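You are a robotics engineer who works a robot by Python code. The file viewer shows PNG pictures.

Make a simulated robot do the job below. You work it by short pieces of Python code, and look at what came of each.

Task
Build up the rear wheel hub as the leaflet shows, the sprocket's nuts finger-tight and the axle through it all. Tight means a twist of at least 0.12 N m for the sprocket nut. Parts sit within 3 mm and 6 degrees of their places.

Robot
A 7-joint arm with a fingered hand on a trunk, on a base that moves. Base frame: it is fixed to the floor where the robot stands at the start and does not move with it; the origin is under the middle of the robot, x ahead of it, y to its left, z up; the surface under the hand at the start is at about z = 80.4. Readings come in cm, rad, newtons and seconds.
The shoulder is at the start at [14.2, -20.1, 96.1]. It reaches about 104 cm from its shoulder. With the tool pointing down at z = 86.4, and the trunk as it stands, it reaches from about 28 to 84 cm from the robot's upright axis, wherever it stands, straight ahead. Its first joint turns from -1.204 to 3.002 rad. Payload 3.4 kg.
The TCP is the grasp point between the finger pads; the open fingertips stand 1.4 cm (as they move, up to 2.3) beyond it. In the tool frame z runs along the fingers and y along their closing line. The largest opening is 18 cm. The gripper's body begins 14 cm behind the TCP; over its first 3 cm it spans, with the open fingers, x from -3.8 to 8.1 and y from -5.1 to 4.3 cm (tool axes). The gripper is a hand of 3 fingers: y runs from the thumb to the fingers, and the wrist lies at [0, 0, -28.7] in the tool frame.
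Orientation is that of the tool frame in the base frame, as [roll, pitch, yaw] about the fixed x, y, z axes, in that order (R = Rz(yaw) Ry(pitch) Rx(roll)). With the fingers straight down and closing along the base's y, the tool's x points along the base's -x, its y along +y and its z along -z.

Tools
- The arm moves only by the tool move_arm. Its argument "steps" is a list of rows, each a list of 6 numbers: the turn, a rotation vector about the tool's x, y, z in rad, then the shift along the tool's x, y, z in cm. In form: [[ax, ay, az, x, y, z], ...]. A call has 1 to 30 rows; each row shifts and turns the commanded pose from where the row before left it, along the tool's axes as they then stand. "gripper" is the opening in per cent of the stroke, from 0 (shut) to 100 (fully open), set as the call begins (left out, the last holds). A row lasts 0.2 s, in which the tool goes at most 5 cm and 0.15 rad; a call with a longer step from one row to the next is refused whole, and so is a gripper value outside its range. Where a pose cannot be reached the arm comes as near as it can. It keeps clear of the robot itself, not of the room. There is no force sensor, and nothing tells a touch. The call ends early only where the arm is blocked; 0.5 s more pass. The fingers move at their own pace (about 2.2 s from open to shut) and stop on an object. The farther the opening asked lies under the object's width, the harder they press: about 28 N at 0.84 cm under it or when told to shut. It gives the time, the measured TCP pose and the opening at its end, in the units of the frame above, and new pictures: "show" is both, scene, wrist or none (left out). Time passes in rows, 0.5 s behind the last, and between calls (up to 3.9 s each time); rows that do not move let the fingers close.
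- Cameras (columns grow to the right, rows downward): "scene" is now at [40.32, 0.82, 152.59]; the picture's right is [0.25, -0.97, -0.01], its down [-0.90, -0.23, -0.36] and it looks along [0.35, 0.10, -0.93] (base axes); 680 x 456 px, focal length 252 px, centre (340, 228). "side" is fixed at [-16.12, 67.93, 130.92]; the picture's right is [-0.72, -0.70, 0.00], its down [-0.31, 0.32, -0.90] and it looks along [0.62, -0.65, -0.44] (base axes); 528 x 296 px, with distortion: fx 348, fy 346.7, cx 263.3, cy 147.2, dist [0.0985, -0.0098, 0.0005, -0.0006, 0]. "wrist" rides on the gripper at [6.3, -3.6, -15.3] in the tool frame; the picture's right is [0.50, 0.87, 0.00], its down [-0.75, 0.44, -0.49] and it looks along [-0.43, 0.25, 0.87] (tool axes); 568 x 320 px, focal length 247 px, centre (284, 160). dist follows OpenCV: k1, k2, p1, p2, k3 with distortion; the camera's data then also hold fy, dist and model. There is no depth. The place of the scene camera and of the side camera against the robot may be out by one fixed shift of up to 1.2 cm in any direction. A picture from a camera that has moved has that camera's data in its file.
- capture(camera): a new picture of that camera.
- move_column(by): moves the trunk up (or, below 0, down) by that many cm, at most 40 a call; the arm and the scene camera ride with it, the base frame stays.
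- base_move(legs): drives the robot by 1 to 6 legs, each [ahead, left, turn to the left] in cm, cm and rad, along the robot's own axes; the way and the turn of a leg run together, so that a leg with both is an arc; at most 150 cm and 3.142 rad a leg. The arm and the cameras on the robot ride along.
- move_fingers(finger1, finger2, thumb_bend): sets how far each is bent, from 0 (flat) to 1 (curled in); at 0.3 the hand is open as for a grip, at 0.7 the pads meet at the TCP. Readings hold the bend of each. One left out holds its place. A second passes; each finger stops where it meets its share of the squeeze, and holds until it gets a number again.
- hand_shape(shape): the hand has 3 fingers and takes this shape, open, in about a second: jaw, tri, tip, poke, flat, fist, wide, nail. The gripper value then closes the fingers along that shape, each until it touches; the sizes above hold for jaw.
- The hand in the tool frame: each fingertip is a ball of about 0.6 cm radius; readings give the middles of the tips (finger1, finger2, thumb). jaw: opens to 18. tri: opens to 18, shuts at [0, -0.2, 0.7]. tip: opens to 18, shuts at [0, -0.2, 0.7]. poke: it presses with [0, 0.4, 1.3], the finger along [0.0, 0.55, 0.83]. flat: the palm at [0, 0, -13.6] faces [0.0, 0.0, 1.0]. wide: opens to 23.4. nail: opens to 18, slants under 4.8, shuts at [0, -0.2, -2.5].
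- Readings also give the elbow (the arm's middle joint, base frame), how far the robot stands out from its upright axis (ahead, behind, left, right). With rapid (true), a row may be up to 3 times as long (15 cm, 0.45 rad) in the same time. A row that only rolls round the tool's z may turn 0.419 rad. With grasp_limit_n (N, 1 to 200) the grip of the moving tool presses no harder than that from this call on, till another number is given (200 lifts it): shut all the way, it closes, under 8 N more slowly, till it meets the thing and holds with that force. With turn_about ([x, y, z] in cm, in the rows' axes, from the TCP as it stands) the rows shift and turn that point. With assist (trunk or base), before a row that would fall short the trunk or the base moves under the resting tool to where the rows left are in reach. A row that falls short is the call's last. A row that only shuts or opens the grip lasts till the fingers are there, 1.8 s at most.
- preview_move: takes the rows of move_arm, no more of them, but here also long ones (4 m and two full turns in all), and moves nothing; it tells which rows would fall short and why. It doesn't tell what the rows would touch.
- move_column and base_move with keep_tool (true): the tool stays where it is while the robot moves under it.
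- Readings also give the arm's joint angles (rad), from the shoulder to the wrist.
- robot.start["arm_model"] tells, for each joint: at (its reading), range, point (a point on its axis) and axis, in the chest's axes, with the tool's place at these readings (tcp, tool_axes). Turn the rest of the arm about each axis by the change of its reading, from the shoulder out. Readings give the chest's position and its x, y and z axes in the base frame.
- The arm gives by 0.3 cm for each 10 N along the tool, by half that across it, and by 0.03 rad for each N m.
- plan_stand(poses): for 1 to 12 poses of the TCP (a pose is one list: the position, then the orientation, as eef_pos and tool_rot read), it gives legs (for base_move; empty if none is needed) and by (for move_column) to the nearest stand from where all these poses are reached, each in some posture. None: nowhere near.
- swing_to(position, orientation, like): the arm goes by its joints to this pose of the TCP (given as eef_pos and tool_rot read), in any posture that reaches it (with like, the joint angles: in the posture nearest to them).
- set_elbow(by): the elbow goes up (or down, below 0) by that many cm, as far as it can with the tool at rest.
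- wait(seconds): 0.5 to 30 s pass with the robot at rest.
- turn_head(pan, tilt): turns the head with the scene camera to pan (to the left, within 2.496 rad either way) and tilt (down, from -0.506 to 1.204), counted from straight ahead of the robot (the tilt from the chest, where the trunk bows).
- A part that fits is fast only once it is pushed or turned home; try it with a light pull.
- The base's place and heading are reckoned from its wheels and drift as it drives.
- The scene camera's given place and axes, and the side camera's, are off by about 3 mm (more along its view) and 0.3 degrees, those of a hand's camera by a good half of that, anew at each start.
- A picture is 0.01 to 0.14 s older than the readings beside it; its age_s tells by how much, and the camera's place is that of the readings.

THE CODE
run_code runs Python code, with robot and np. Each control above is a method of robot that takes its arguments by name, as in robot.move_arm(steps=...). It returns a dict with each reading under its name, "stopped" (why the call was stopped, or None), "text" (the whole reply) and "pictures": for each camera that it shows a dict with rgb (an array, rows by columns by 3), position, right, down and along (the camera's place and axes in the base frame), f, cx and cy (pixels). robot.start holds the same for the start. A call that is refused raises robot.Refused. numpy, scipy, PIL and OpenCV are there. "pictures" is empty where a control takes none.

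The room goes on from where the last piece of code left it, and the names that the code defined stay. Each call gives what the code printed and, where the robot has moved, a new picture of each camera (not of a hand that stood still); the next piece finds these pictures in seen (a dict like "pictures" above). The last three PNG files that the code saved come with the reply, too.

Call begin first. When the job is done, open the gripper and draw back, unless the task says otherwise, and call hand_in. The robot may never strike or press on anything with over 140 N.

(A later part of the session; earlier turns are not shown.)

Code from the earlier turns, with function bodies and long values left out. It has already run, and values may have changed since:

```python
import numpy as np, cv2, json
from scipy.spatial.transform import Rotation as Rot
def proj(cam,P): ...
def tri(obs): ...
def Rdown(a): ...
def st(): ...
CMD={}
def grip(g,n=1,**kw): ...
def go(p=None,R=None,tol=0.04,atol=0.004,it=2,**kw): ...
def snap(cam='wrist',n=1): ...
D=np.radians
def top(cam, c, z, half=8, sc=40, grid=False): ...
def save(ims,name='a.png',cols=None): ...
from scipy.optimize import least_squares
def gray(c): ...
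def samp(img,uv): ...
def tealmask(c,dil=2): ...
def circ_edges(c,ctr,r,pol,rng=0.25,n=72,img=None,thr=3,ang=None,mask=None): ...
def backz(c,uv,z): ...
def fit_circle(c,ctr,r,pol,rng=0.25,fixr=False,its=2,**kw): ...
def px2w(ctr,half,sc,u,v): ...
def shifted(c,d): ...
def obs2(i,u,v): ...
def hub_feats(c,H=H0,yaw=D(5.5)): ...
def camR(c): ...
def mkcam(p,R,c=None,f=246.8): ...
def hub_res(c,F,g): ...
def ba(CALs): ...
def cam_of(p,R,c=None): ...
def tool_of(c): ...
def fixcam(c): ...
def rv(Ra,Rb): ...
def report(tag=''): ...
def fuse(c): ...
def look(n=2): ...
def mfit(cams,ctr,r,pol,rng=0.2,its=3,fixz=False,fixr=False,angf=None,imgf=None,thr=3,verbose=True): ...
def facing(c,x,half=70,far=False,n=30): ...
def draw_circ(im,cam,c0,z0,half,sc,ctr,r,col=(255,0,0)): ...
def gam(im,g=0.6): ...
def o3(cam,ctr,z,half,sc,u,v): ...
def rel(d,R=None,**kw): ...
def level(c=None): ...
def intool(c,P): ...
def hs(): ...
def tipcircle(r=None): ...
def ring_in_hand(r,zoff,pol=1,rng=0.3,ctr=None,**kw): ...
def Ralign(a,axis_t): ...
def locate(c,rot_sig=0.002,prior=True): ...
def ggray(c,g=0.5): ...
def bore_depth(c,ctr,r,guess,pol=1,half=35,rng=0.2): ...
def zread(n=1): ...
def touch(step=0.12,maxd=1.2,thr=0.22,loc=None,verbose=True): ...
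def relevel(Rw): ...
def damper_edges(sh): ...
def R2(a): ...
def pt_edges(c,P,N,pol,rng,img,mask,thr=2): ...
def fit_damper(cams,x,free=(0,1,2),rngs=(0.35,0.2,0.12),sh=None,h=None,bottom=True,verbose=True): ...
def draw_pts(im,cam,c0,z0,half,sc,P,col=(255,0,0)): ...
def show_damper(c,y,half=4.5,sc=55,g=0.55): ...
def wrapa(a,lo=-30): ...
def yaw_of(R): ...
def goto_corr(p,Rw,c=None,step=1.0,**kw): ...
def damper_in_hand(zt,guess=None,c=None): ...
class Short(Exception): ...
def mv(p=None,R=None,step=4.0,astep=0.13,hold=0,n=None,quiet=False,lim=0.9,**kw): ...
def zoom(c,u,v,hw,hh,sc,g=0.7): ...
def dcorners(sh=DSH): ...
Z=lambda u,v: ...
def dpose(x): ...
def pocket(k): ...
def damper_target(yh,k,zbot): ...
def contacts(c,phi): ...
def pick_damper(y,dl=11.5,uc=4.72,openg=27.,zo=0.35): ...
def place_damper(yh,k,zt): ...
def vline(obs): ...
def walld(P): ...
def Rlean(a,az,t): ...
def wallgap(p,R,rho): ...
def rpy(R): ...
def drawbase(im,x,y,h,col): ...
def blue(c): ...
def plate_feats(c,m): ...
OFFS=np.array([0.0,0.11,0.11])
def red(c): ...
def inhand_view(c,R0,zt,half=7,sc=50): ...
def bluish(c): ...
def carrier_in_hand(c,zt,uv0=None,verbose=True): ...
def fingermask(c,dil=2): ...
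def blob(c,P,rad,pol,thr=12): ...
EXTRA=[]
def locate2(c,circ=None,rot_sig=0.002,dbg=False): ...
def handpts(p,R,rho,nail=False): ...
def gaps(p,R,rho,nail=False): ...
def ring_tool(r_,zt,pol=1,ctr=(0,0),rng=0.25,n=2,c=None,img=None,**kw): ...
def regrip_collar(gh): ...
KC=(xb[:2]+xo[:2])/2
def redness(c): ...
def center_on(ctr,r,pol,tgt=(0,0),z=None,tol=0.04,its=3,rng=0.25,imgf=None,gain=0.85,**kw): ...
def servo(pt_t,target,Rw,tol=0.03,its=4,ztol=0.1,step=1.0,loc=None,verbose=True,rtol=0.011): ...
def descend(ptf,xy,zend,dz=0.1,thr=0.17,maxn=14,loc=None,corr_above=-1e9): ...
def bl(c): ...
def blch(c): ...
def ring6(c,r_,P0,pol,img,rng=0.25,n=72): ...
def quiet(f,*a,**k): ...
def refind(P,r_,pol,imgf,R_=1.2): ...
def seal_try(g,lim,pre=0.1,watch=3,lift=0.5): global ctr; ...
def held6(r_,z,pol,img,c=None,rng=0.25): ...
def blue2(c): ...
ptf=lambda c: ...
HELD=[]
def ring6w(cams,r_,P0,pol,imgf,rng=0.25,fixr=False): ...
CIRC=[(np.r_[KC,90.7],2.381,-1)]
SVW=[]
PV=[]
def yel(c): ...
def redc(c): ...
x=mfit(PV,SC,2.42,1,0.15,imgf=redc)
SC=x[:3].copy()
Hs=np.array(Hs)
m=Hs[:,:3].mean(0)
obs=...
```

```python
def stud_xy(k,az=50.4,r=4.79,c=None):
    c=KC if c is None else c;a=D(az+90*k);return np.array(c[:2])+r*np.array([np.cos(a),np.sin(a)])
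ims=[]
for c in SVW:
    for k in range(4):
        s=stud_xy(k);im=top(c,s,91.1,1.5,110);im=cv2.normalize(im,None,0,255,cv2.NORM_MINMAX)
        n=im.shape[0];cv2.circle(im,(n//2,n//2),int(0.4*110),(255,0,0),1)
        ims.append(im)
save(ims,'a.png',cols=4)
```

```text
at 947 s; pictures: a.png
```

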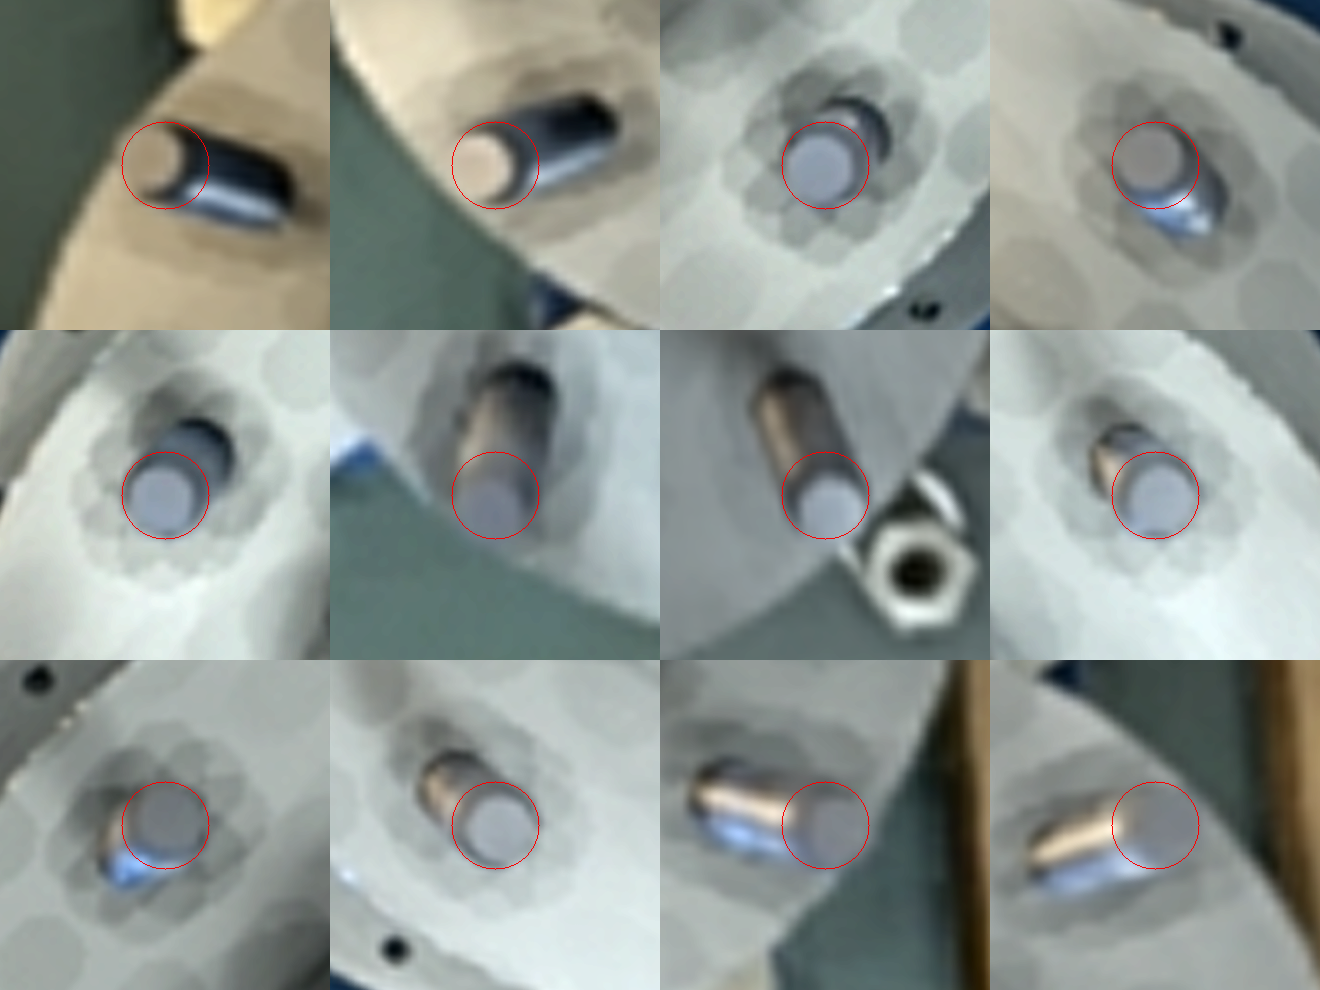

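```python
px=[[(151,161),(151,169),(161,168),(161,159)],[(162,169),(162,178),(169,175),(170,169)],[(169,160),(171,170),(175,168),(176,162)]]
STUD=[]
for k in range(4):
    s=stud_xy(k);P,res=tri([o3(SVW[i],s,91.1,1.5,110,*px[i][k]) for i in range(3)]);STUD.append(P);print(P,res)
STUD=np.array(STUD);m=STUD.mean(0);print(m)
for y in STUD: d=y[:2]-m[:2];print(np.hypot(*d).round(3),np.degrees(np.arctan2(d[1],d[0])).round(2)%90)
# refine with edges
S2=[]
for k in range(4):
    x=mfit(SVW,STUD[k],0.3,0,0.07,imgf=gray,thr=1.5);S2.append(x)
S2=np.array(S2);m=S2[:,:3].mean(0);print(m)
for y in S2: d=y[:2]-m[:2];print(np.hypot(*d).round(3),np.degrees(np.arctan2(d[1],d[0])).round(2)%90)
# teeth
c=PV[0];a=np.linspace(0,2*np.pi,1440,endpoint=False)
SC=np.array([45.962,25.995,82.0])
for c in PV:
    out=[]
    for r_ in (6.7,6.8,6.9,7.0,7.2,7.4,7.5,7.6):
        I=samp(yel(c),proj(c,SC+r_*np.stack([np.cos(a),np.sin(a),0*a],-1)));z=(I*np.exp(36j*a)).mean()
        out.append((r_,round(np.degrees(np.angle(z))/36,2),round(float(np.mean(I>35)),2)))
    print(out)
```

```text
[51.38   9.425 91.291] [array([-0.1, -0.1]), array([-0.2,  0. ]), array([-0.1,  0.1])]
[44.637  8.786 91.309] [array([ 0. , -0.1]), array([-0.1,  0.1]), array([ 0.1, -0. ])]
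[45.267  2.048 91.253] [array([-0. , -0.1]), array([-0.1,  0. ]), array([0., 0.])]
[52.013  2.677 91.271] [array([ 0.2, -0. ]), array([-0.1, -0.1]), array([0.1, 0.1])]
[48.324  5.734 91.281]
4.792 50.38
4.787 50.389999999999986
4.789 50.33000000000001
4.791 50.35
[51.366  9.402 91.41   0.318] n [63, 65, 58] med 0.015
[44.637  8.795 91.383  0.308] n [63, 57, 66] med 0.016
[45.274  2.045 91.371  0.297] n [63, 60, 68] med 0.01
[52.024  2.671 91.344  0.285] n [69, 51, 38] med 0.012
[48.325  5.728 91.377]
4.769 50.39
4.797 50.25999999999999
4.783 50.370000000000005
4.798 50.42
[(6.7, np.float64(-4.71), 1.0), (6.8, np.float64(-4.73), 1.0), (6.9, np.float64(-4.73), 0.79), (7.0, np.float64(-4.73), 0.6), (7.2, np.float64(-4.71), 0.44), (7.4, np.float64(-4.71), 0.28), (7.5, np.float64(-4.71), 0.16), (7.6, np.float64(-4.7), 0.01)]
[(6.7, np.float64(-4.72), 1.0), (6.8, np.float64(-4.67), 1.0), (6.9, np.float64(-4.67), 0.81), (7.0, np.float64(-4.68), 0.61), (7.2, np.float64(-4.68), 0.44), (7.4, np.float64(-4.68), 0.29), (7.5, np.float64(-4.68), 0.19), (7.6, np.float64(-4.71), 0.01)]
[(6.7, np.float64(-4.56), 1.0), (6.8, np.float64(-4.6), 1.0), (6.9, np.float64(-4.61), 0.86), (7.0, np.float64(-4.63), 0.69), (7.2, np.float64(-4.63), 0.49), (7.4, np.float64(-4.62), 0.34), (7.5, np.float64(-4.62), 0.24), (7.6, np.float64(-4.63), 0.09)]
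at 947 s; pictures: none, as the robot has not moved
```

```python
Rw=Rdown(60.35) if False else None
```

```text
at 947 s; pictures: none, as the robot has not moved
```

```python
Rw=Rdown(D(60.35))
print(gaps([45.96,26.0,82.4],Rw,8.6))
grip(16/18*100,3,grasp_limit_n=20);hs()
c=look();goto_corr([45.962,25.995,85.0],Rw,c)
c,ctr=center_on(SC,2.42,1,z=84.0,imgf=redc,rng=0.2)
p,R=tool_of(c);print(np.degrees(yaw_of(R)),tipcircle())
save([c['rgb']],'a.png')
```

```text
{'leaf': np.float64(5.7), 'wall': np.float64(27.9), 'axle': np.float64(49.7)}
w 15.85 bend [0.35, 0.35, 0.35] tips [[7.36, 4.28, 0.7], [-7.42, 4.33, 0.65], [-0.01, -8.63, 0.76]]
  obj [45.865 26.001 82.   ] 2.422 tool [45.81  25.956 85.145] d [ 0.042  0.058 -1.145] tilt [4.1 4.  0. ]
  obj [46.002 25.987 82.   ] 2.417 tool [45.966 26.097 83.959] d [ 0.027 -0.102  0.   ] tilt [4.3 4.5 0. ]
  obj [45.966 26.029 82.   ] 2.417 tool [45.978 26.035 83.94 ] d [-0.021  0.004  0.   ] tilt [4.8 4.1 0. ]
60.124741512983846 (array([-0.018,  0.021,  0.753]), 8.650676097419662)
at 952 s; pictures: scene, wrist, side, a.png
```

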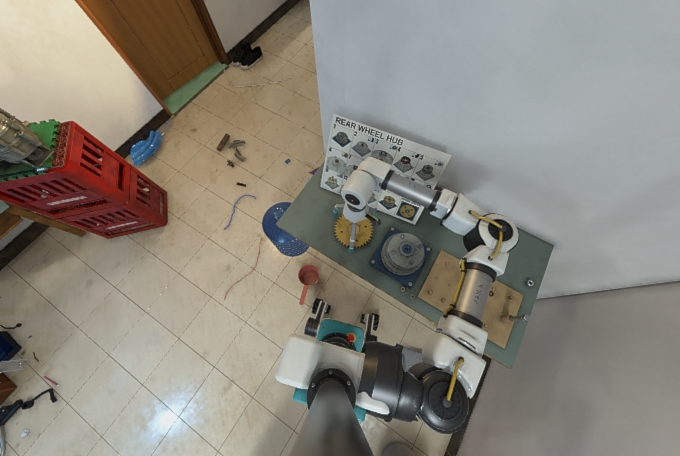

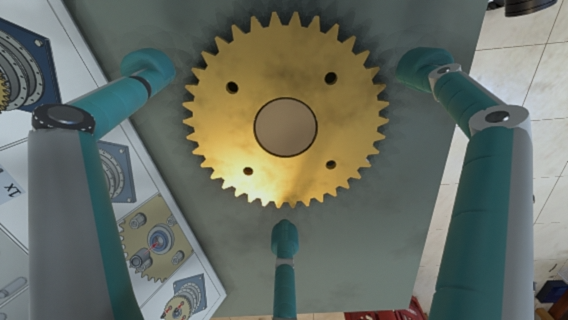

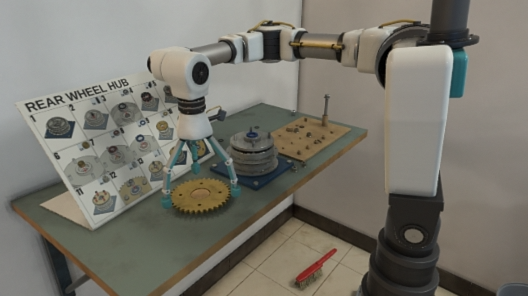

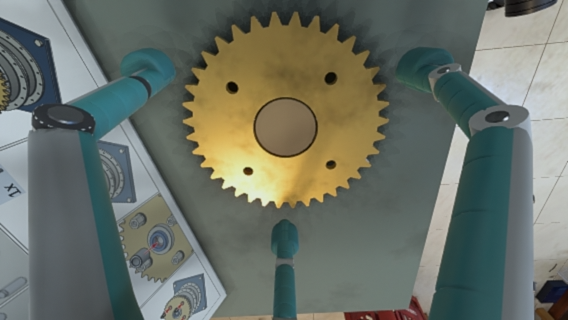

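```python
c,ctr=center_on(ctr,2.42,1,z=82.35,imgf=redc,rng=0.2)
ims=[c['rgb']]
for w in (15.0,14.4):
    grip(w/18*100,3,grasp_limit_n=20);hs();print(tipcircle())
    ims.append(snap()['rgb'])
s=snap('side',2)
save(ims,'a.png',cols=2)
uv=proj(s,[46,26,82]);print(uv)
save([cv2.resize(s['rgb'][int(uv[1])-50:int(uv[1])+40,int(uv[0])-70:int(uv[0])+70],None,fx=7,fy=7,interpolation=cv2.INTER_CUBIC)],'b.png')
```

```text
obj [45.966 26.029 82.   ] 2.417 tool [45.978 26.035 83.94 ] d [-0.02   0.003 -1.59 ] tilt [4.8 4.1 0. ]
  obj [45.935 26.118 82.   ] 2.416 tool [45.972 26.12  82.343] d [-0.038 -0.001  0.   ] tilt [4.9 4.1 0. ]
w 15.01 bend [0.37, 0.37, 0.37] tips [[7.05, 4.09, 0.73], [-7.02, 4.08, 0.7], [-0.04, -8.18, 0.72]]
(array([ 0.018, -0.03 ,  0.717]), 8.150149923681624)
w 14.61 bend [0.38, 0.38, 0.38] tips [[6.83, 3.98, 0.87], [-6.72, 4.02, 0.75], [0.04, -7.77, 0.72]]
(array([0.043, 0.065, 0.78 ]), 7.834922076984813)
[201.272 194.151]
at 956 s; pictures: scene, wrist, side, a.png, b.png
```

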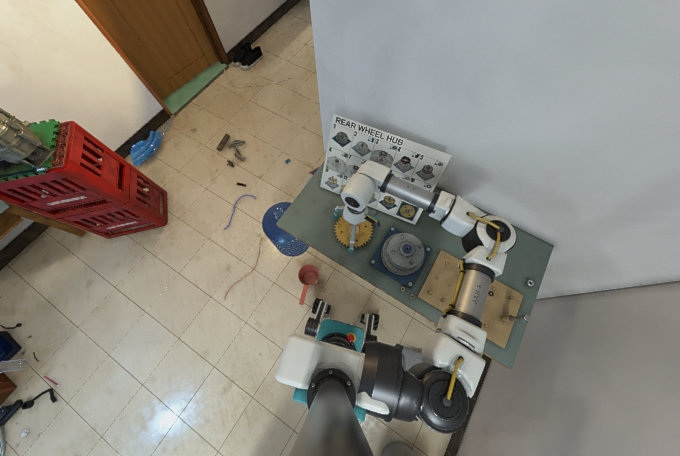

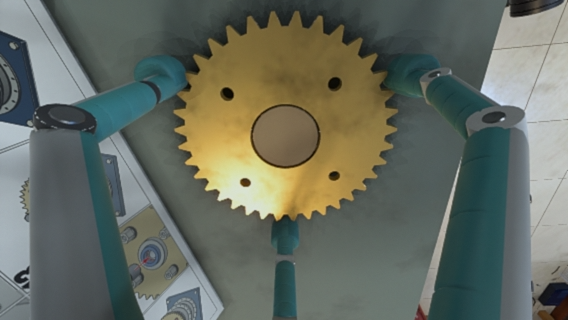

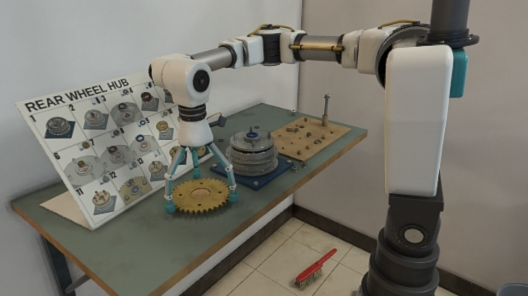

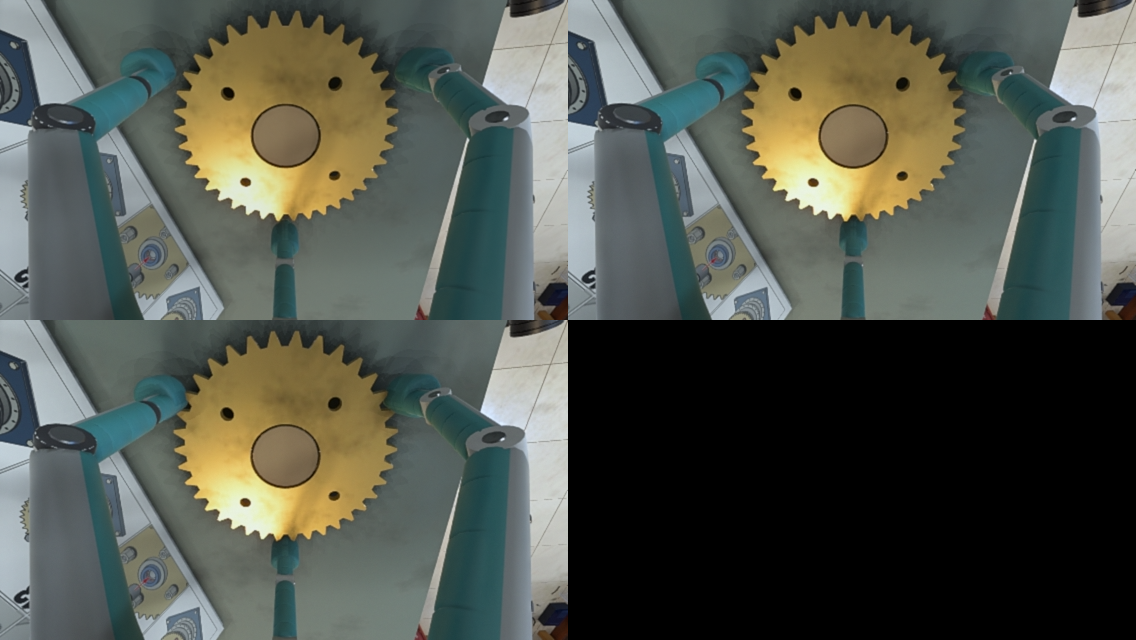

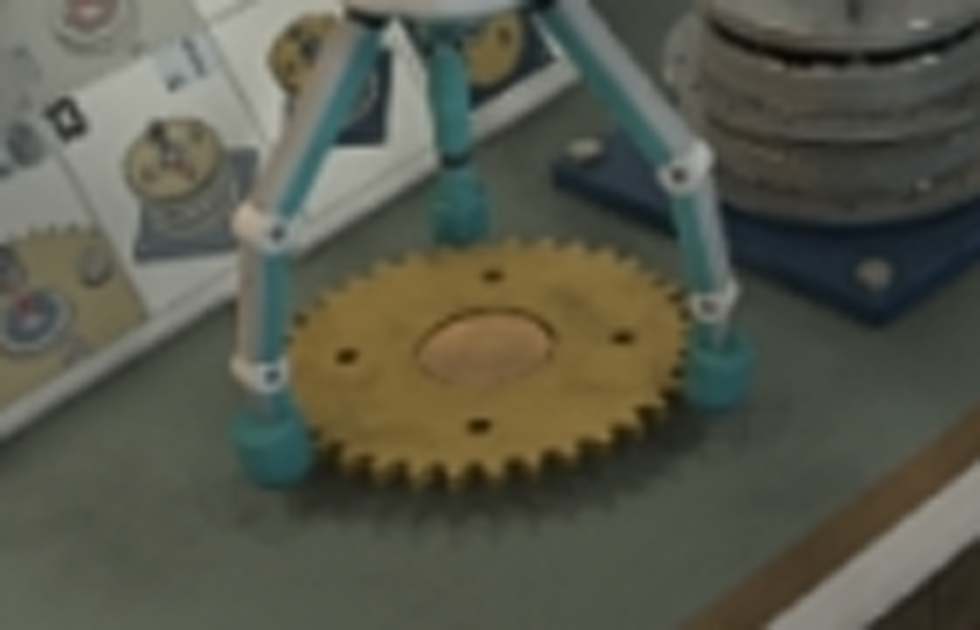

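```python
ims=[]
for w in (13.8,13.2,12.6):
    grip(w/18*100,4,grasp_limit_n=20);hs();print(tipcircle())
    c=look();ims.append(c['rgb'])
    print(ring_tool(2.42,0.3,1,img=redc,rng=0.15)[:3])
    if tipcircle()[1]-0.63>w/2+0.3:break
save(ims,'a.png',cols=2)
```

```text
w 14.26 bend [0.38, 0.38, 0.39] tips [[6.71, 3.91, 0.84], [-6.7, 3.87, 0.79], [0.04, -7.67, 0.7]]
(array([0.016, 0.055, 0.777]), 7.724542884305265)
(array([-0.011,  0.061,  0.3  ]), np.float64(2.415), np.float64(0.006))
w 14.13 bend [0.38, 0.38, 0.39] tips [[6.71, 3.91, 0.84], [-6.63, 4.0, 0.82], [0.04, -7.67, 0.7]]
(array([0.014, 0.056, 0.787]), 7.726132950515366)
(array([-0.005,  0.082,  0.3  ]), np.float64(2.417), np.float64(0.005))
at 958 s; pictures: scene, wrist, side, a.png
```

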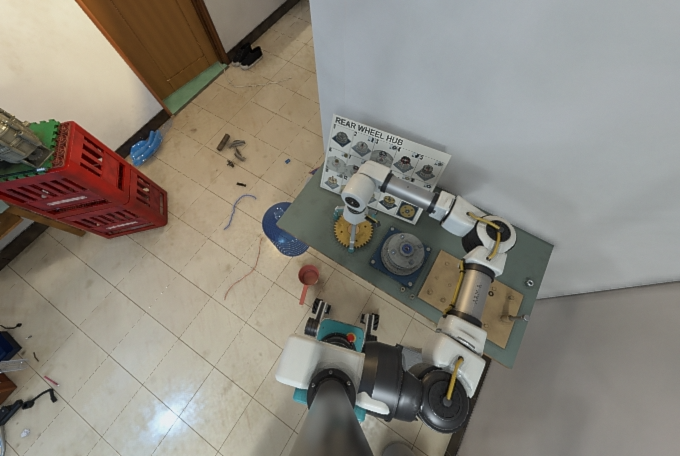

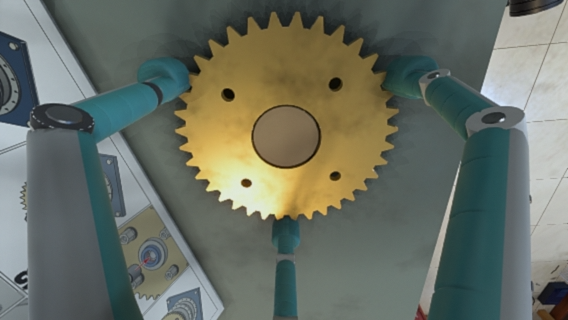

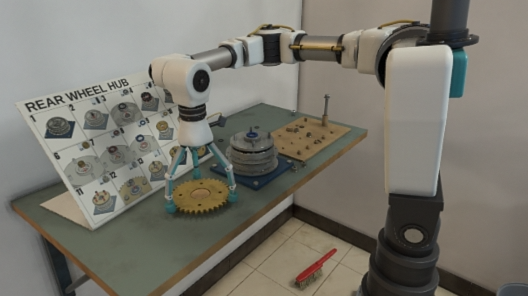

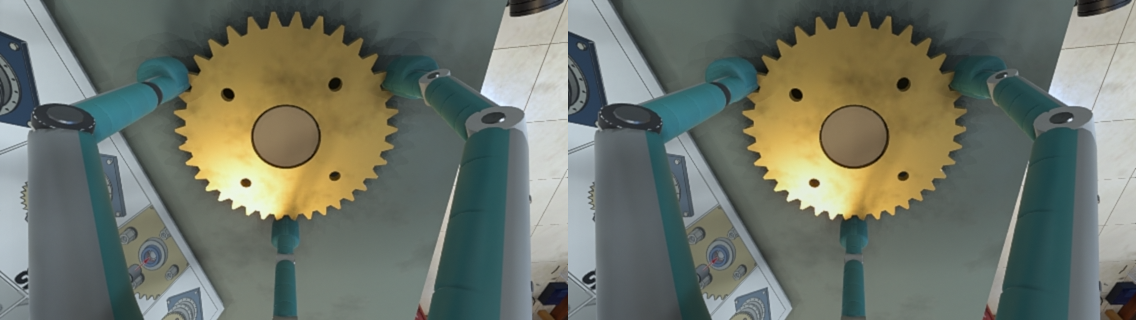

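```python
def spr_fit(c,x0,rng=0.15,its=3,rb=2.417,rh=0.408):
    """sprocket in the tool frame: x=[cx,cy,cz, rx,ry,rz] in a frame with Rdown(0) at the origin"""
    cc=cam_of(np.zeros(3),Rdown(0),c);img=redc(cc);x=np.array(x0,float);m=tealmask(cc)
    loc=[(np.zeros(3),rb,72)]+[(4.791*np.array([np.cos(D(90*k)),np.sin(D(90*k)),0]),rh,24) for k in range(4)]
    for it in range(its):
        Rm=Rot.from_rotvec([x[3],x[4],0]).as_matrix()@Rot.from_euler('z',x[5]).as_matrix()
        cl=mkcam(Rm.T@(cc['position']-x[:3]),Rm.T@camR(cc),c)
        E=[circ_edges(cl,q,r_,1,rng,n=n,img=img,mask=m,thr=3) for q,r_,n in loc]
        def f(y):
            Rm=Rot.from_rotvec([y[3],y[4],0]).as_matrix()@Rot.from_euler('z',y[5]).as_matrix()
            cl=mkcam(Rm.T@(cc['position']-y[:3]),Rm.T@camR(cc),c)
            return np.concatenate([np.linalg.norm(backz(cl,e,0)[:,:2]-q[:2],axis=1)-r_ for e,(q,r_,n) in zip(E,loc) if len(e)])
        s=least_squares(f,x+1e-6,loss='cauchy',f_scale=0.02,x_scale=[.05]*3+[.01]*3);x=s.x;rng=min(rng,0.12)
    return x,[len(e) for e in E],np.median(np.abs(s.fun))
def pspr(x): print('ctr',x[:3],'tilt',np.degrees(x[3:5]).round(2),'yaw',np.degrees(x[5]).round(2))
c=look();XS,n,m=spr_fit(c,[0,0.08,-0.3,0,0,D(-10)]);pspr(XS);print(n,m)
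for dz in (0.3,0.4,0.8,1.5):
    rel([0,0,dz],step=0.4)
    c=look();XS,n,m=spr_fit(c,XS,0.2);pspr(XS);print(n,m,tool_of(c)[0],tipcircle())
save([c['rgb']],'a.png')
```

```text
ctr [ 0.007  0.081 -0.295] tilt [ 0.42 -0.01] yaw -9.4
[72, 24, 24, 24, 24] 0.009200562011134839
ctr [-0.006  0.106 -0.334] tilt [0.44 0.06] yaw -9.26
[72, 24, 24, 24, 24] 0.010228605047333389 [45.971 26.086 82.388] (array([0.066, 0.086, 0.773]), 7.755949182263093)
ctr [ 0.009  0.119 -0.351] tilt [0.31 0.02] yaw -9.46
[72, 24, 24, 24, 24] 0.00859089102649585 [45.979 26.071 82.94 ] (array([0.066, 0.086, 0.773]), 7.755949182263093)
ctr [ 0.006  0.119 -0.342] tilt [0.18 0.11] yaw -9.46
[72, 24, 24, 24, 24] 0.009716832616995519 [45.909 26.052 83.849] (array([0.066, 0.086, 0.773]), 7.755949182263093)
ctr [ 0.006  0.129 -0.343] tilt [0.05 0.12] yaw -9.56
[72, 24, 24, 24, 24] 0.00989154704494874 [46.054 25.982 85.309] (array([0.066, 0.172, 0.77 ]), 7.712544317505336)
at 962 s; pictures: scene, wrist, side, a.png
```

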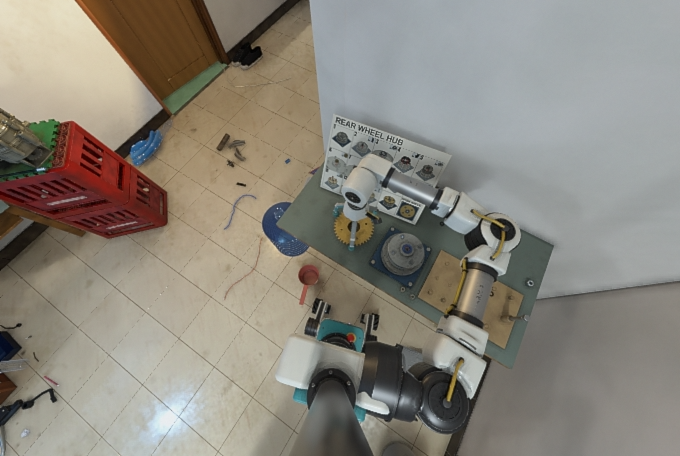

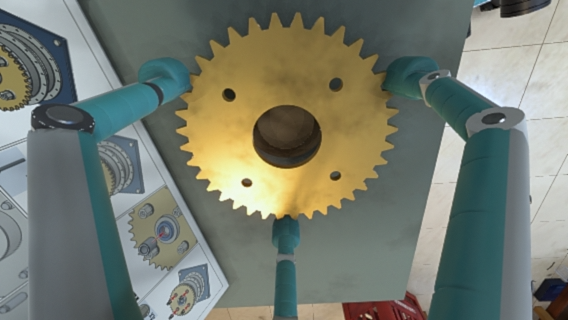

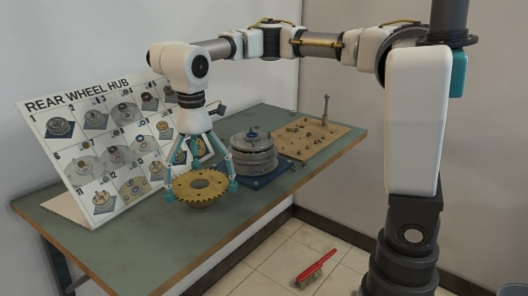

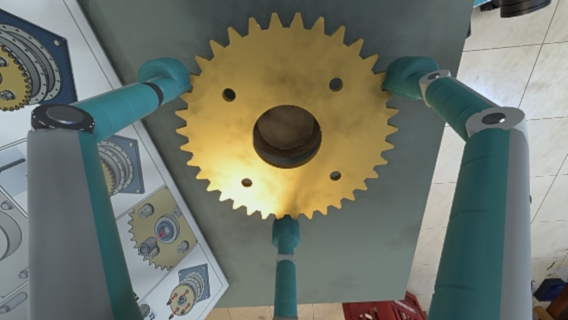

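```python
mv([46.0,26.0,95.0],Rdown(D(59.9)),step=1.5,hold=1)
c=look();XS,n,m=spr_fit(c,XS,0.2);pspr(XS);print(n,m)
mv([48.3,5.6,95.0],Rdown(D(59.9)),step=1.5,hold=2)
c=look();XS,n,m=spr_fit(c,XS,0.2);pspr(XS);print(n,m);st()
save([cv2.resize(c['rgb'],None,fx=2,fy=2,interpolation=cv2.INTER_CUBIC)],'a.png')
```

```text
ctr [-0.007  0.152 -0.334] tilt [0.09 0.18] yaw -9.46
[70, 24, 24, 24, 24] 0.013047821083374822
ctr [ 0.006  0.171 -0.364] tilt [-0.05  0.21] yaw -9.52
[72, 24, 24, 24, 24] 0.00967571532556255
t 967.1 pos [48.2, 5.66, 94.9] rot [-3.137, 0.0, -2.102] w 14.12 tri q [1.765, 0.873, -1.412, 2.04, -1.433, 1.749, 2.11] trunk [-25.5, 28.7]
at 967 s; pictures: scene, wrist, side, a.png
```

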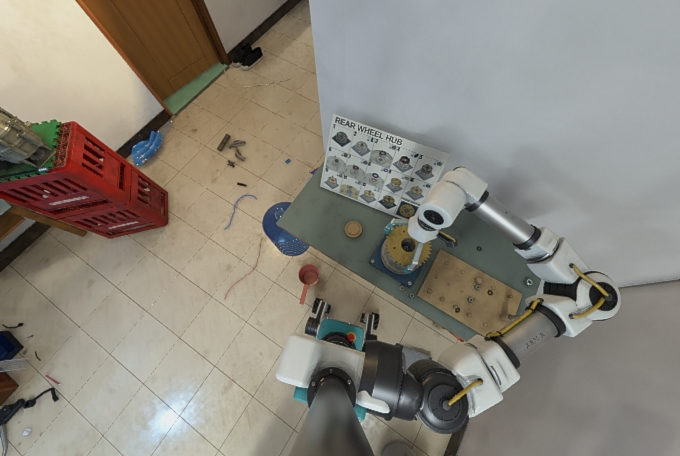

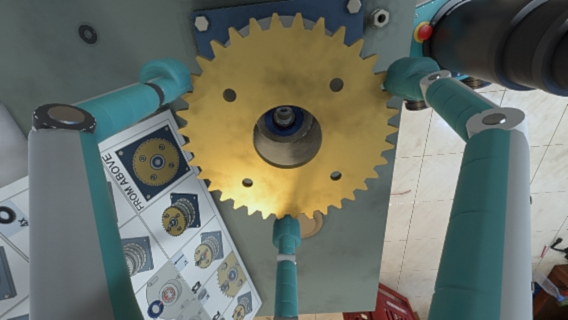

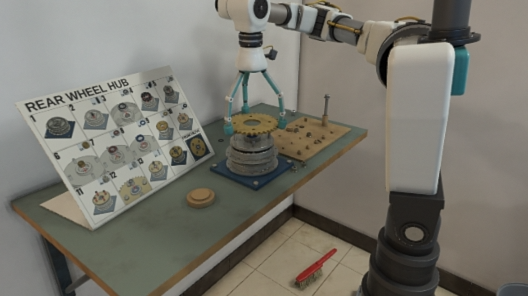

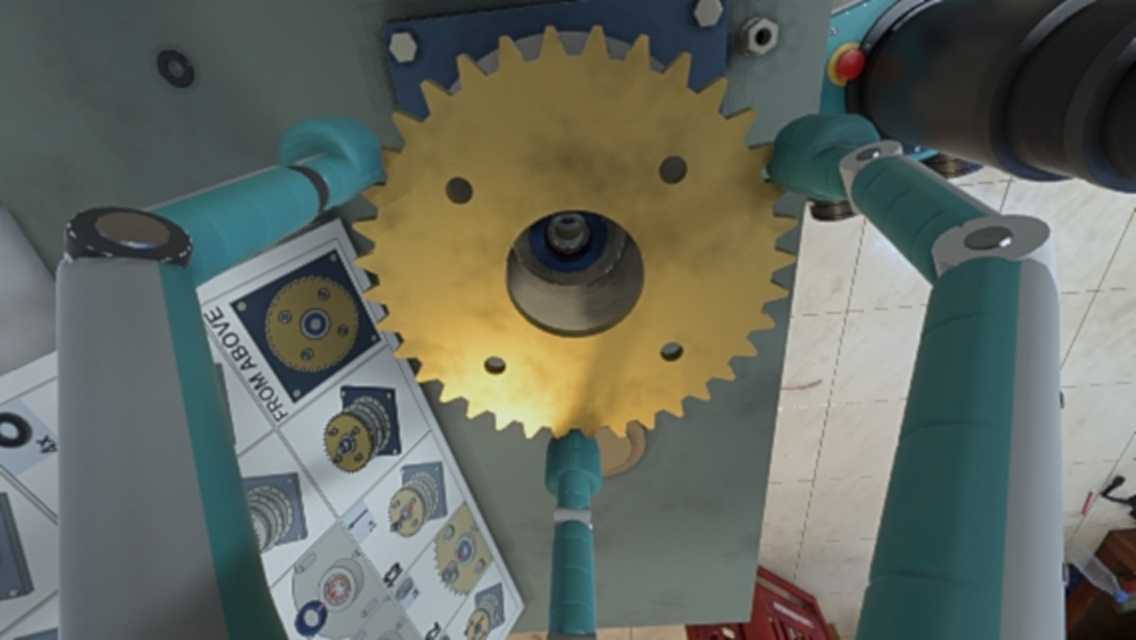

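```python
_fingermask0=fingermask
def fingermask(c,dil=2):
    m=_fingermask0(c,dil)
    if YM[0]:
        a=c['rgb'].astype(np.float32);y=((a[...,0]-a[...,2])>0.3*a[...,0])&(a[...,0]>60)
        cc=cam_of(np.zeros(3),np.eye(3));d=np.zeros(y.shape,np.uint8);t=np.linspace(0,2*np.pi,60)
        cv2.fillPoly(d,[np.int32(proj(cc,np.array([0,0.1,0.5])+8.1*np.stack([np.cos(t),np.sin(t),0*t],-1)))],1)
        y=cv2.dilate((y&(d>0)).astype(np.uint8),np.ones((7,7),np.uint8))>0
        m=m|y
    return m
YM=[True]
def spr_world(c):
    global XS
    XS,n,m=spr_fit(c,XS,0.15,its=2);p,R=tool_of(c);Q=R@Rdown(0).T
    Rm=Q@Rot.from_rotvec([XS[3],XS[4],0]).as_matrix()@Rot.from_euler('z',XS[5]).as_matrix()
    return p+Q@XS[:3],Rm
RS=Rot.from_euler('z',D(50.36)).as_matrix();KC=np.array([48.323,5.733])
def spr_servo(z,its=4,tol=0.03,rtol=0.005,step=0.8):
    for i in range(its):
        c=locate2(snap(n=2),dbg=(i==0));P,Rm=spr_world(c);d=np.r_[KC,z]-P;er=Rot.from_matrix(RS@Rm.T).as_rotvec()
        print('  at',P,'d',d,'rot',(er*1000).round(1))
        if (np.linalg.norm(d[:2])<tol and abs(d[2])<0.1 and np.abs(er).max()<rtol) or i==its-1:break
        er=np.where(np.abs(er)>rtol*0.6,er*0.85,0)
        mv(CMD['p']+d*(1 if np.linalg.norm(d)>0.4 else 0.8),Rot.from_rotvec(er).as_matrix()@CMD['R'],hold=2,quiet=True,step=step)
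    return c
c=spr_servo(92.6)
im=c['rgb'].copy();im[fingermask(c)]//=2
save([cv2.resize(c['rgb'],None,fx=2,fy=2,interpolation=cv2.INTER_CUBIC),cv2.resize(im,None,fx=2,fy=2)],'a.png',cols=1)
```

```text
n 38 1 [11] med 0.56 [-0.01  0.12  0.1 ] [ 0.3 -1.8  4. ]
  at [48.049  5.871 94.653] d [ 0.274 -0.138 -2.053] rot [5.2 3.  1.5]
  at [48.424  5.843 92.57 ] d [-0.101 -0.11   0.03 ] rot [-2.9 -2.2  0.8]
  at [48.337  5.699 92.66 ] d [-0.014  0.034 -0.06 ] rot [-3.4 -1.6  0.7]
  at [48.289  5.711 92.658] d [ 0.034  0.022 -0.058] rot [-2.4 -1.5  2.1]
at 970 s; pictures: scene, wrist, side, a.png
```

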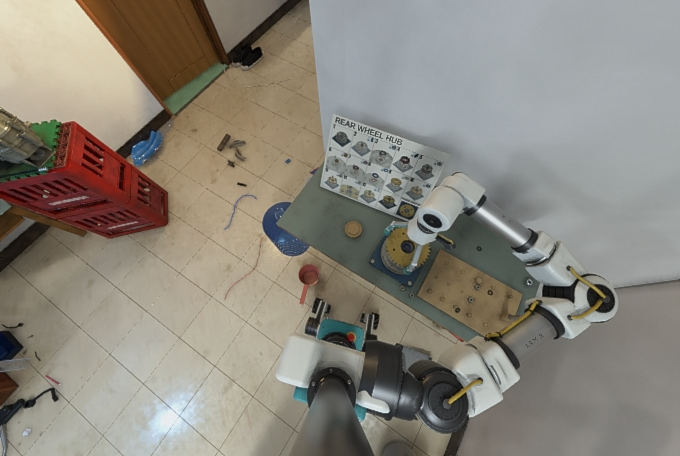

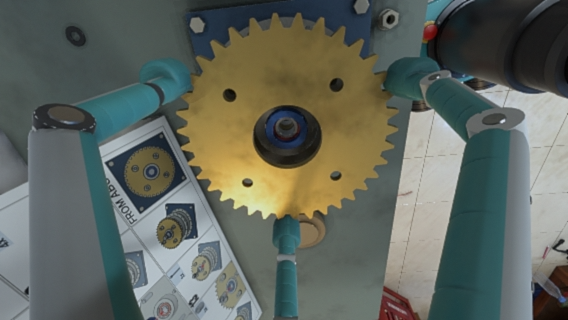

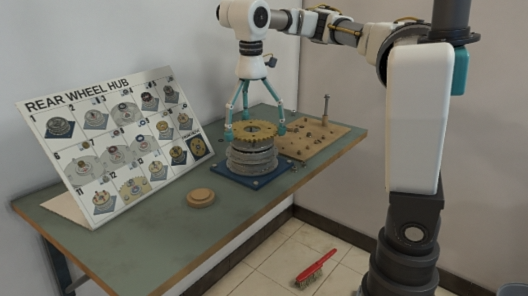

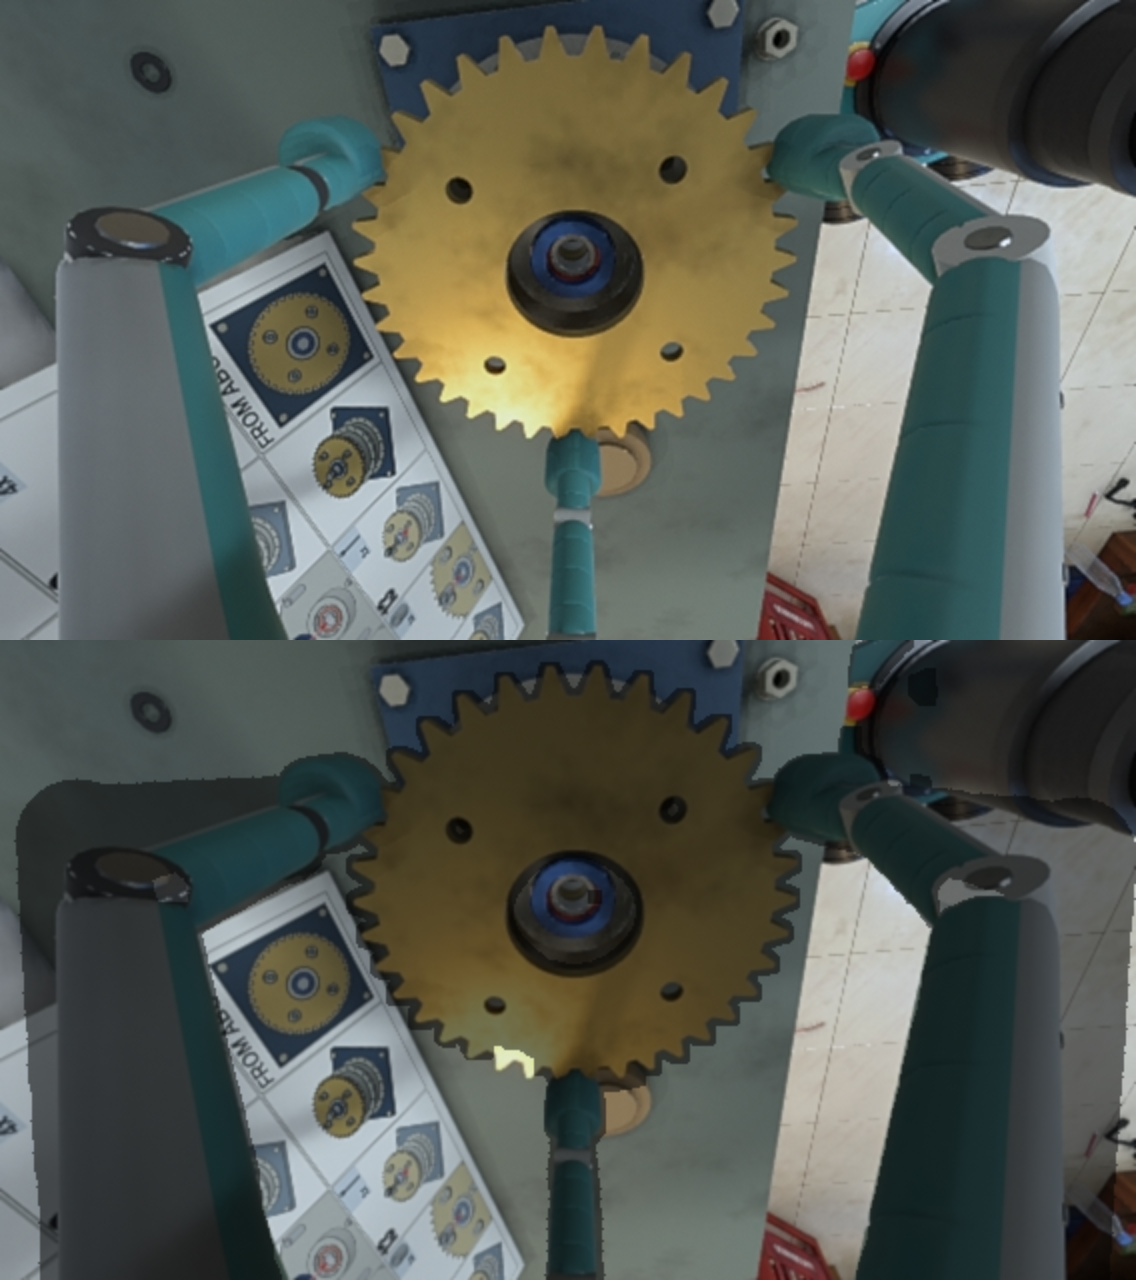

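```python
def spr_down(zend,dz=0.15,maxn=12,corr_above=91.9,thr=0.2):
    lag=[]
    for i in range(maxn):
        c=locate2(snap(n=1));P,Rm=spr_world(c);d=np.r_[KC-P[:2],0];er=Rot.from_matrix(RS@Rm.T).as_rotvec()
        lag.append(P[2]-CMD['p'][2])
        f=fit_circle(c,[KC[0],KC[1],91.1],1.59,-1,0.15,img=blue2(c),fixr=False)
        print('  P',P,'d',d[:2],'rot',(er*1000).round(1),'lag',round(lag[-1]-min(lag),2),'zin',XS[2].round(2),'seal',None if f is None else ((f[0][:2]-P[:2]).round(3),round(f[1],2)))
        if P[2]<zend or lag[-1]-min(lag)>thr:break
        rel(np.clip(d*0.6,-0.06,0.06)*(P[2]>corr_above)+[0,0,-dz],hold=1)
    return c
c=spr_down(91.4,0.14)
save([cv2.resize(c['rgb'][30:230,170:410],None,fx=4,fy=4,interpolation=cv2.INTER_CUBIC)],'a.png',cols=1)
```

```text
P [48.287  5.717 92.643] d [0.036 0.016] rot [-2.8 -1.2  2. ] lag 0.0 zin -0.38 seal (array([ 0.046, -0.009]), np.float64(1.58))
  P [48.314  5.748 92.493] d [ 0.009 -0.015] rot [-1.7 -2.6 -0.2] lag 0.0 zin -0.38 seal (array([ 0.007, -0.035]), np.float64(1.59))
  P [48.33   5.785 92.327] d [-0.007 -0.052] rot [-3.5 -1.6  1.7] lag 0.0 zin -0.38 seal (array([ 0.002, -0.084]), np.float64(1.59))
  P [48.315  5.717 92.245] d [0.008 0.016] rot [-3.9 -1.7  1.6] lag 0.06 zin -0.38 seal (array([ 0.016, -0.008]), np.float64(1.59))
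  P [48.274  5.734 92.107] d [ 0.049 -0.001] rot [-4.6 -2.1  0.8] lag 0.06 zin -0.38 seal (array([ 0.067, -0.034]), np.float64(1.59))
  P [48.31   5.613 91.989] d [0.013 0.12 ] rot [-3.8 -1.6 -3.6] lag 0.08 zin -0.37 seal (array([0.025, 0.091]), np.float64(1.6))
  P [48.355  5.692 91.862] d [-0.032  0.041] rot [-2.7 -1.1 -3.2] lag 0.1 zin -0.37 seal (array([-0.011,  0.023]), np.float64(1.59))
  P [48.322  5.794 91.685] d [ 0.001 -0.061] rot [-1.7 -2.2  0.9] lag 0.06 zin -0.37 seal (array([ 0.013, -0.073]), np.float64(1.59))
  P [48.338  5.786 91.583] d [-0.015 -0.053] rot [ 1.1 -2.4  1.6] lag 0.1 zin -0.36 seal (array([-0.005, -0.073]), np.float64(1.59))
  P [48.348  5.784 91.355] d [-0.025 -0.051] rot [-2.7 -2.7  4.1] lag 0.01 zin -0.37 seal (array([ 0.026, -0.08 ]), np.float64(1.59))
at 975 s; pictures: scene, wrist, side, a.png
```

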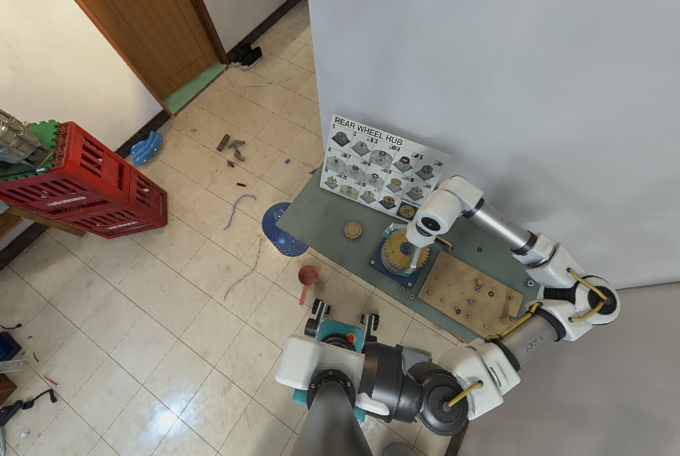

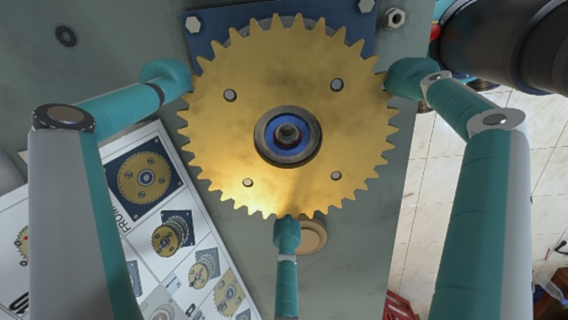

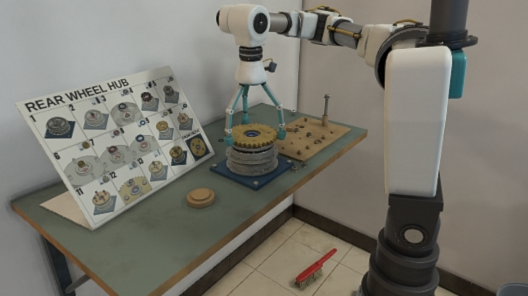

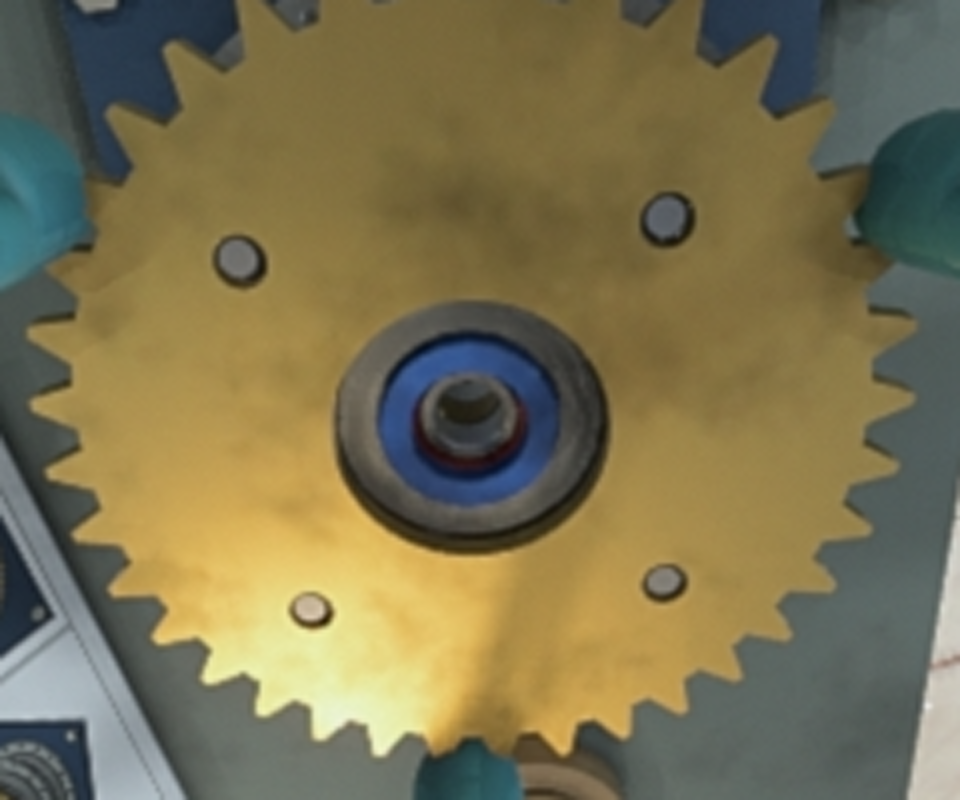

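```python
c=spr_down(89.9,0.16,maxn=14,corr_above=90.2,thr=0.25)
save([cv2.resize(c['rgb'][30:230,170:410],None,fx=4,fy=4,interpolation=cv2.INTER_CUBIC)],'a.png',cols=1)
```

```text
P [48.34   5.775 91.36 ] d [-0.017 -0.042] rot [-2.5 -2.7  3.7] lag 0.0 zin -0.36 seal (array([ 0.026, -0.086]), np.float64(1.59))
  P [48.291  5.761 91.271] d [ 0.032 -0.028] rot [-5.6  1.   0.8] lag 0.07 zin -0.34 seal (array([ 0.024, -0.06 ]), np.float64(1.58))
  P [48.314  5.742 91.08 ] d [ 0.009 -0.009] rot [-7.9 -1.1 -1.4] lag 0.04 zin -0.35 seal (array([ 0.018, -0.066]), np.float64(1.59))
  P [48.314  5.682 90.956] d [0.009 0.051] rot [-11.7  -3.4  -5.3] lag 0.08 zin -0.34 seal (array([ 0.028, -0.016]), np.float64(1.59))
  P [48.321  5.676 90.915] d [0.002 0.057] rot [-6.4 -0.5 -1.4] lag 0.2 zin -0.24 seal (array([ 0.026, -0.012]), np.float64(1.59))
  P [48.312  5.697 90.671] d [0.011 0.036] rot [-30.5  16.9   2. ] lag 0.11 zin -0.24 seal (array([ 0.01, -0.04]), np.float64(1.59))
  P [48.332  5.631 90.763] d [-0.009  0.102] rot [-5.5 36.2 -3.8] lag 0.36 zin -0.06 seal (array([0.001, 0.035]), np.float64(1.59))
at 979 s; pictures: scene, wrist, side, a.png
```

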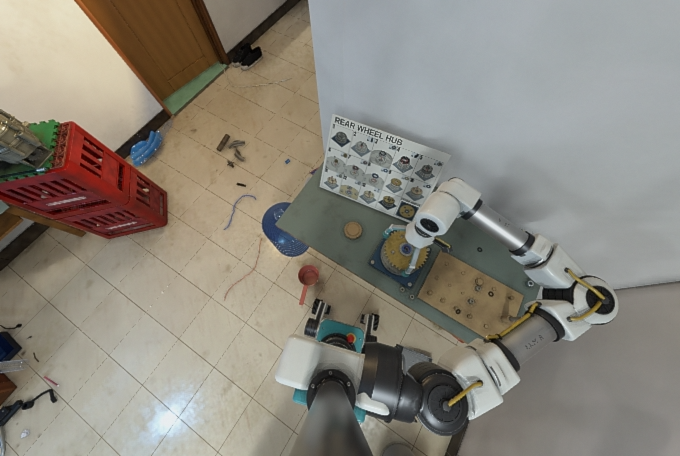

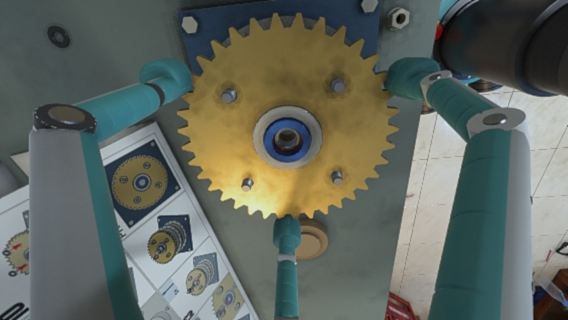

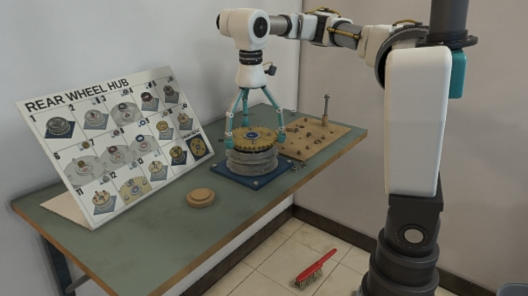

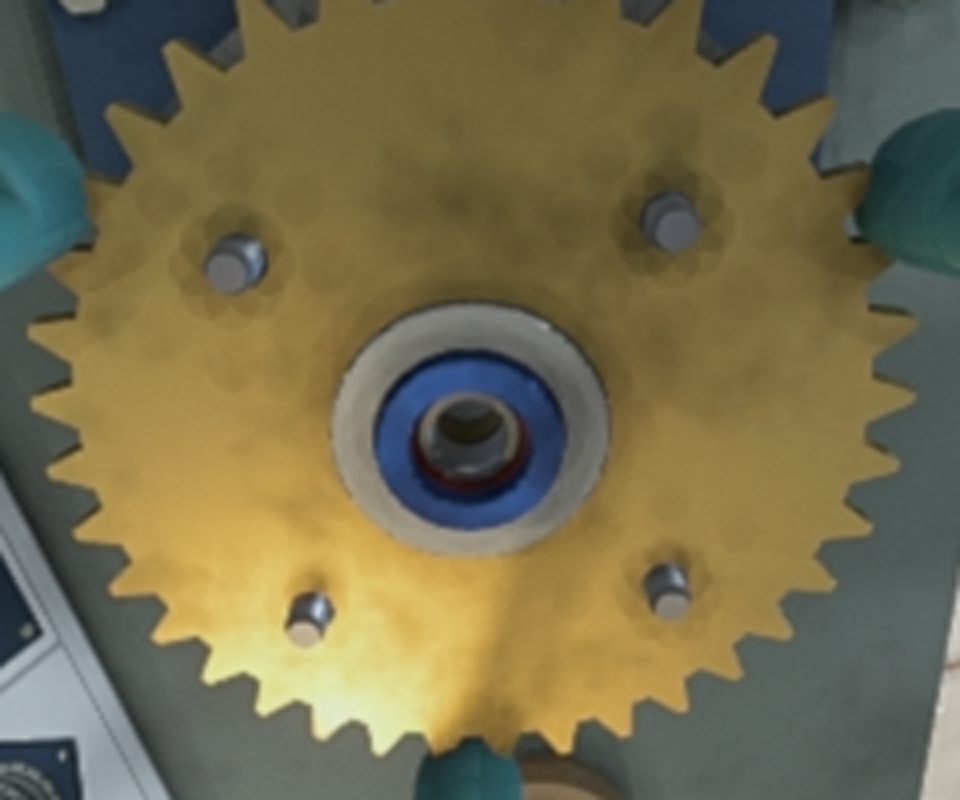

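```python
def teeth_z(c):
    cc=cam_of(np.zeros(3),Rdown(0),c);img=yel(cc);best=None
    a=np.linspace(0,2*np.pi,720,endpoint=False);u=np.stack([np.cos(a),np.sin(a),0*a],-1)
    return np.array([samp(img,proj(cc,np.array([0,0.17,-0.37])+r_*u)) for r_ in (6.9,7.1,7.3,7.5)])
T0=teeth_z(c);lag=[]
for i in range(10):
    c=locate2(snap(n=1));p,R=tool_of(c);lag.append(p[2]-CMD['p'][2])
    P=p+R@Rdown(0).T@np.array([0.0,0.17,-0.37])
    print(P,'lag',round(lag[-1]-min(lag),2),'teeth',np.corrcoef(T0.ravel(),teeth_z(c).ravel())[0,1].round(3))
    if lag[-1]-min(lag)>0.25:break
    rel([0,0,-0.15],hold=1)
save([cv2.resize(c['rgb'][30:230,170:410],None,fx=4,fy=4,interpolation=cv2.INTER_CUBIC)],'a.png',cols=1)
```

```text
[48.339  5.767 90.451] lag 0.0 teeth 1.0
[48.317  5.756 90.317] lag 0.02 teeth 0.998
[48.315  5.828 90.241] lag 0.09 teeth 0.879
[48.317  5.834 90.217] lag 0.22 teeth 0.864
[48.323  5.833 90.188] lag 0.34 teeth 0.872
at 982 s; pictures: scene, wrist, side, a.png
```

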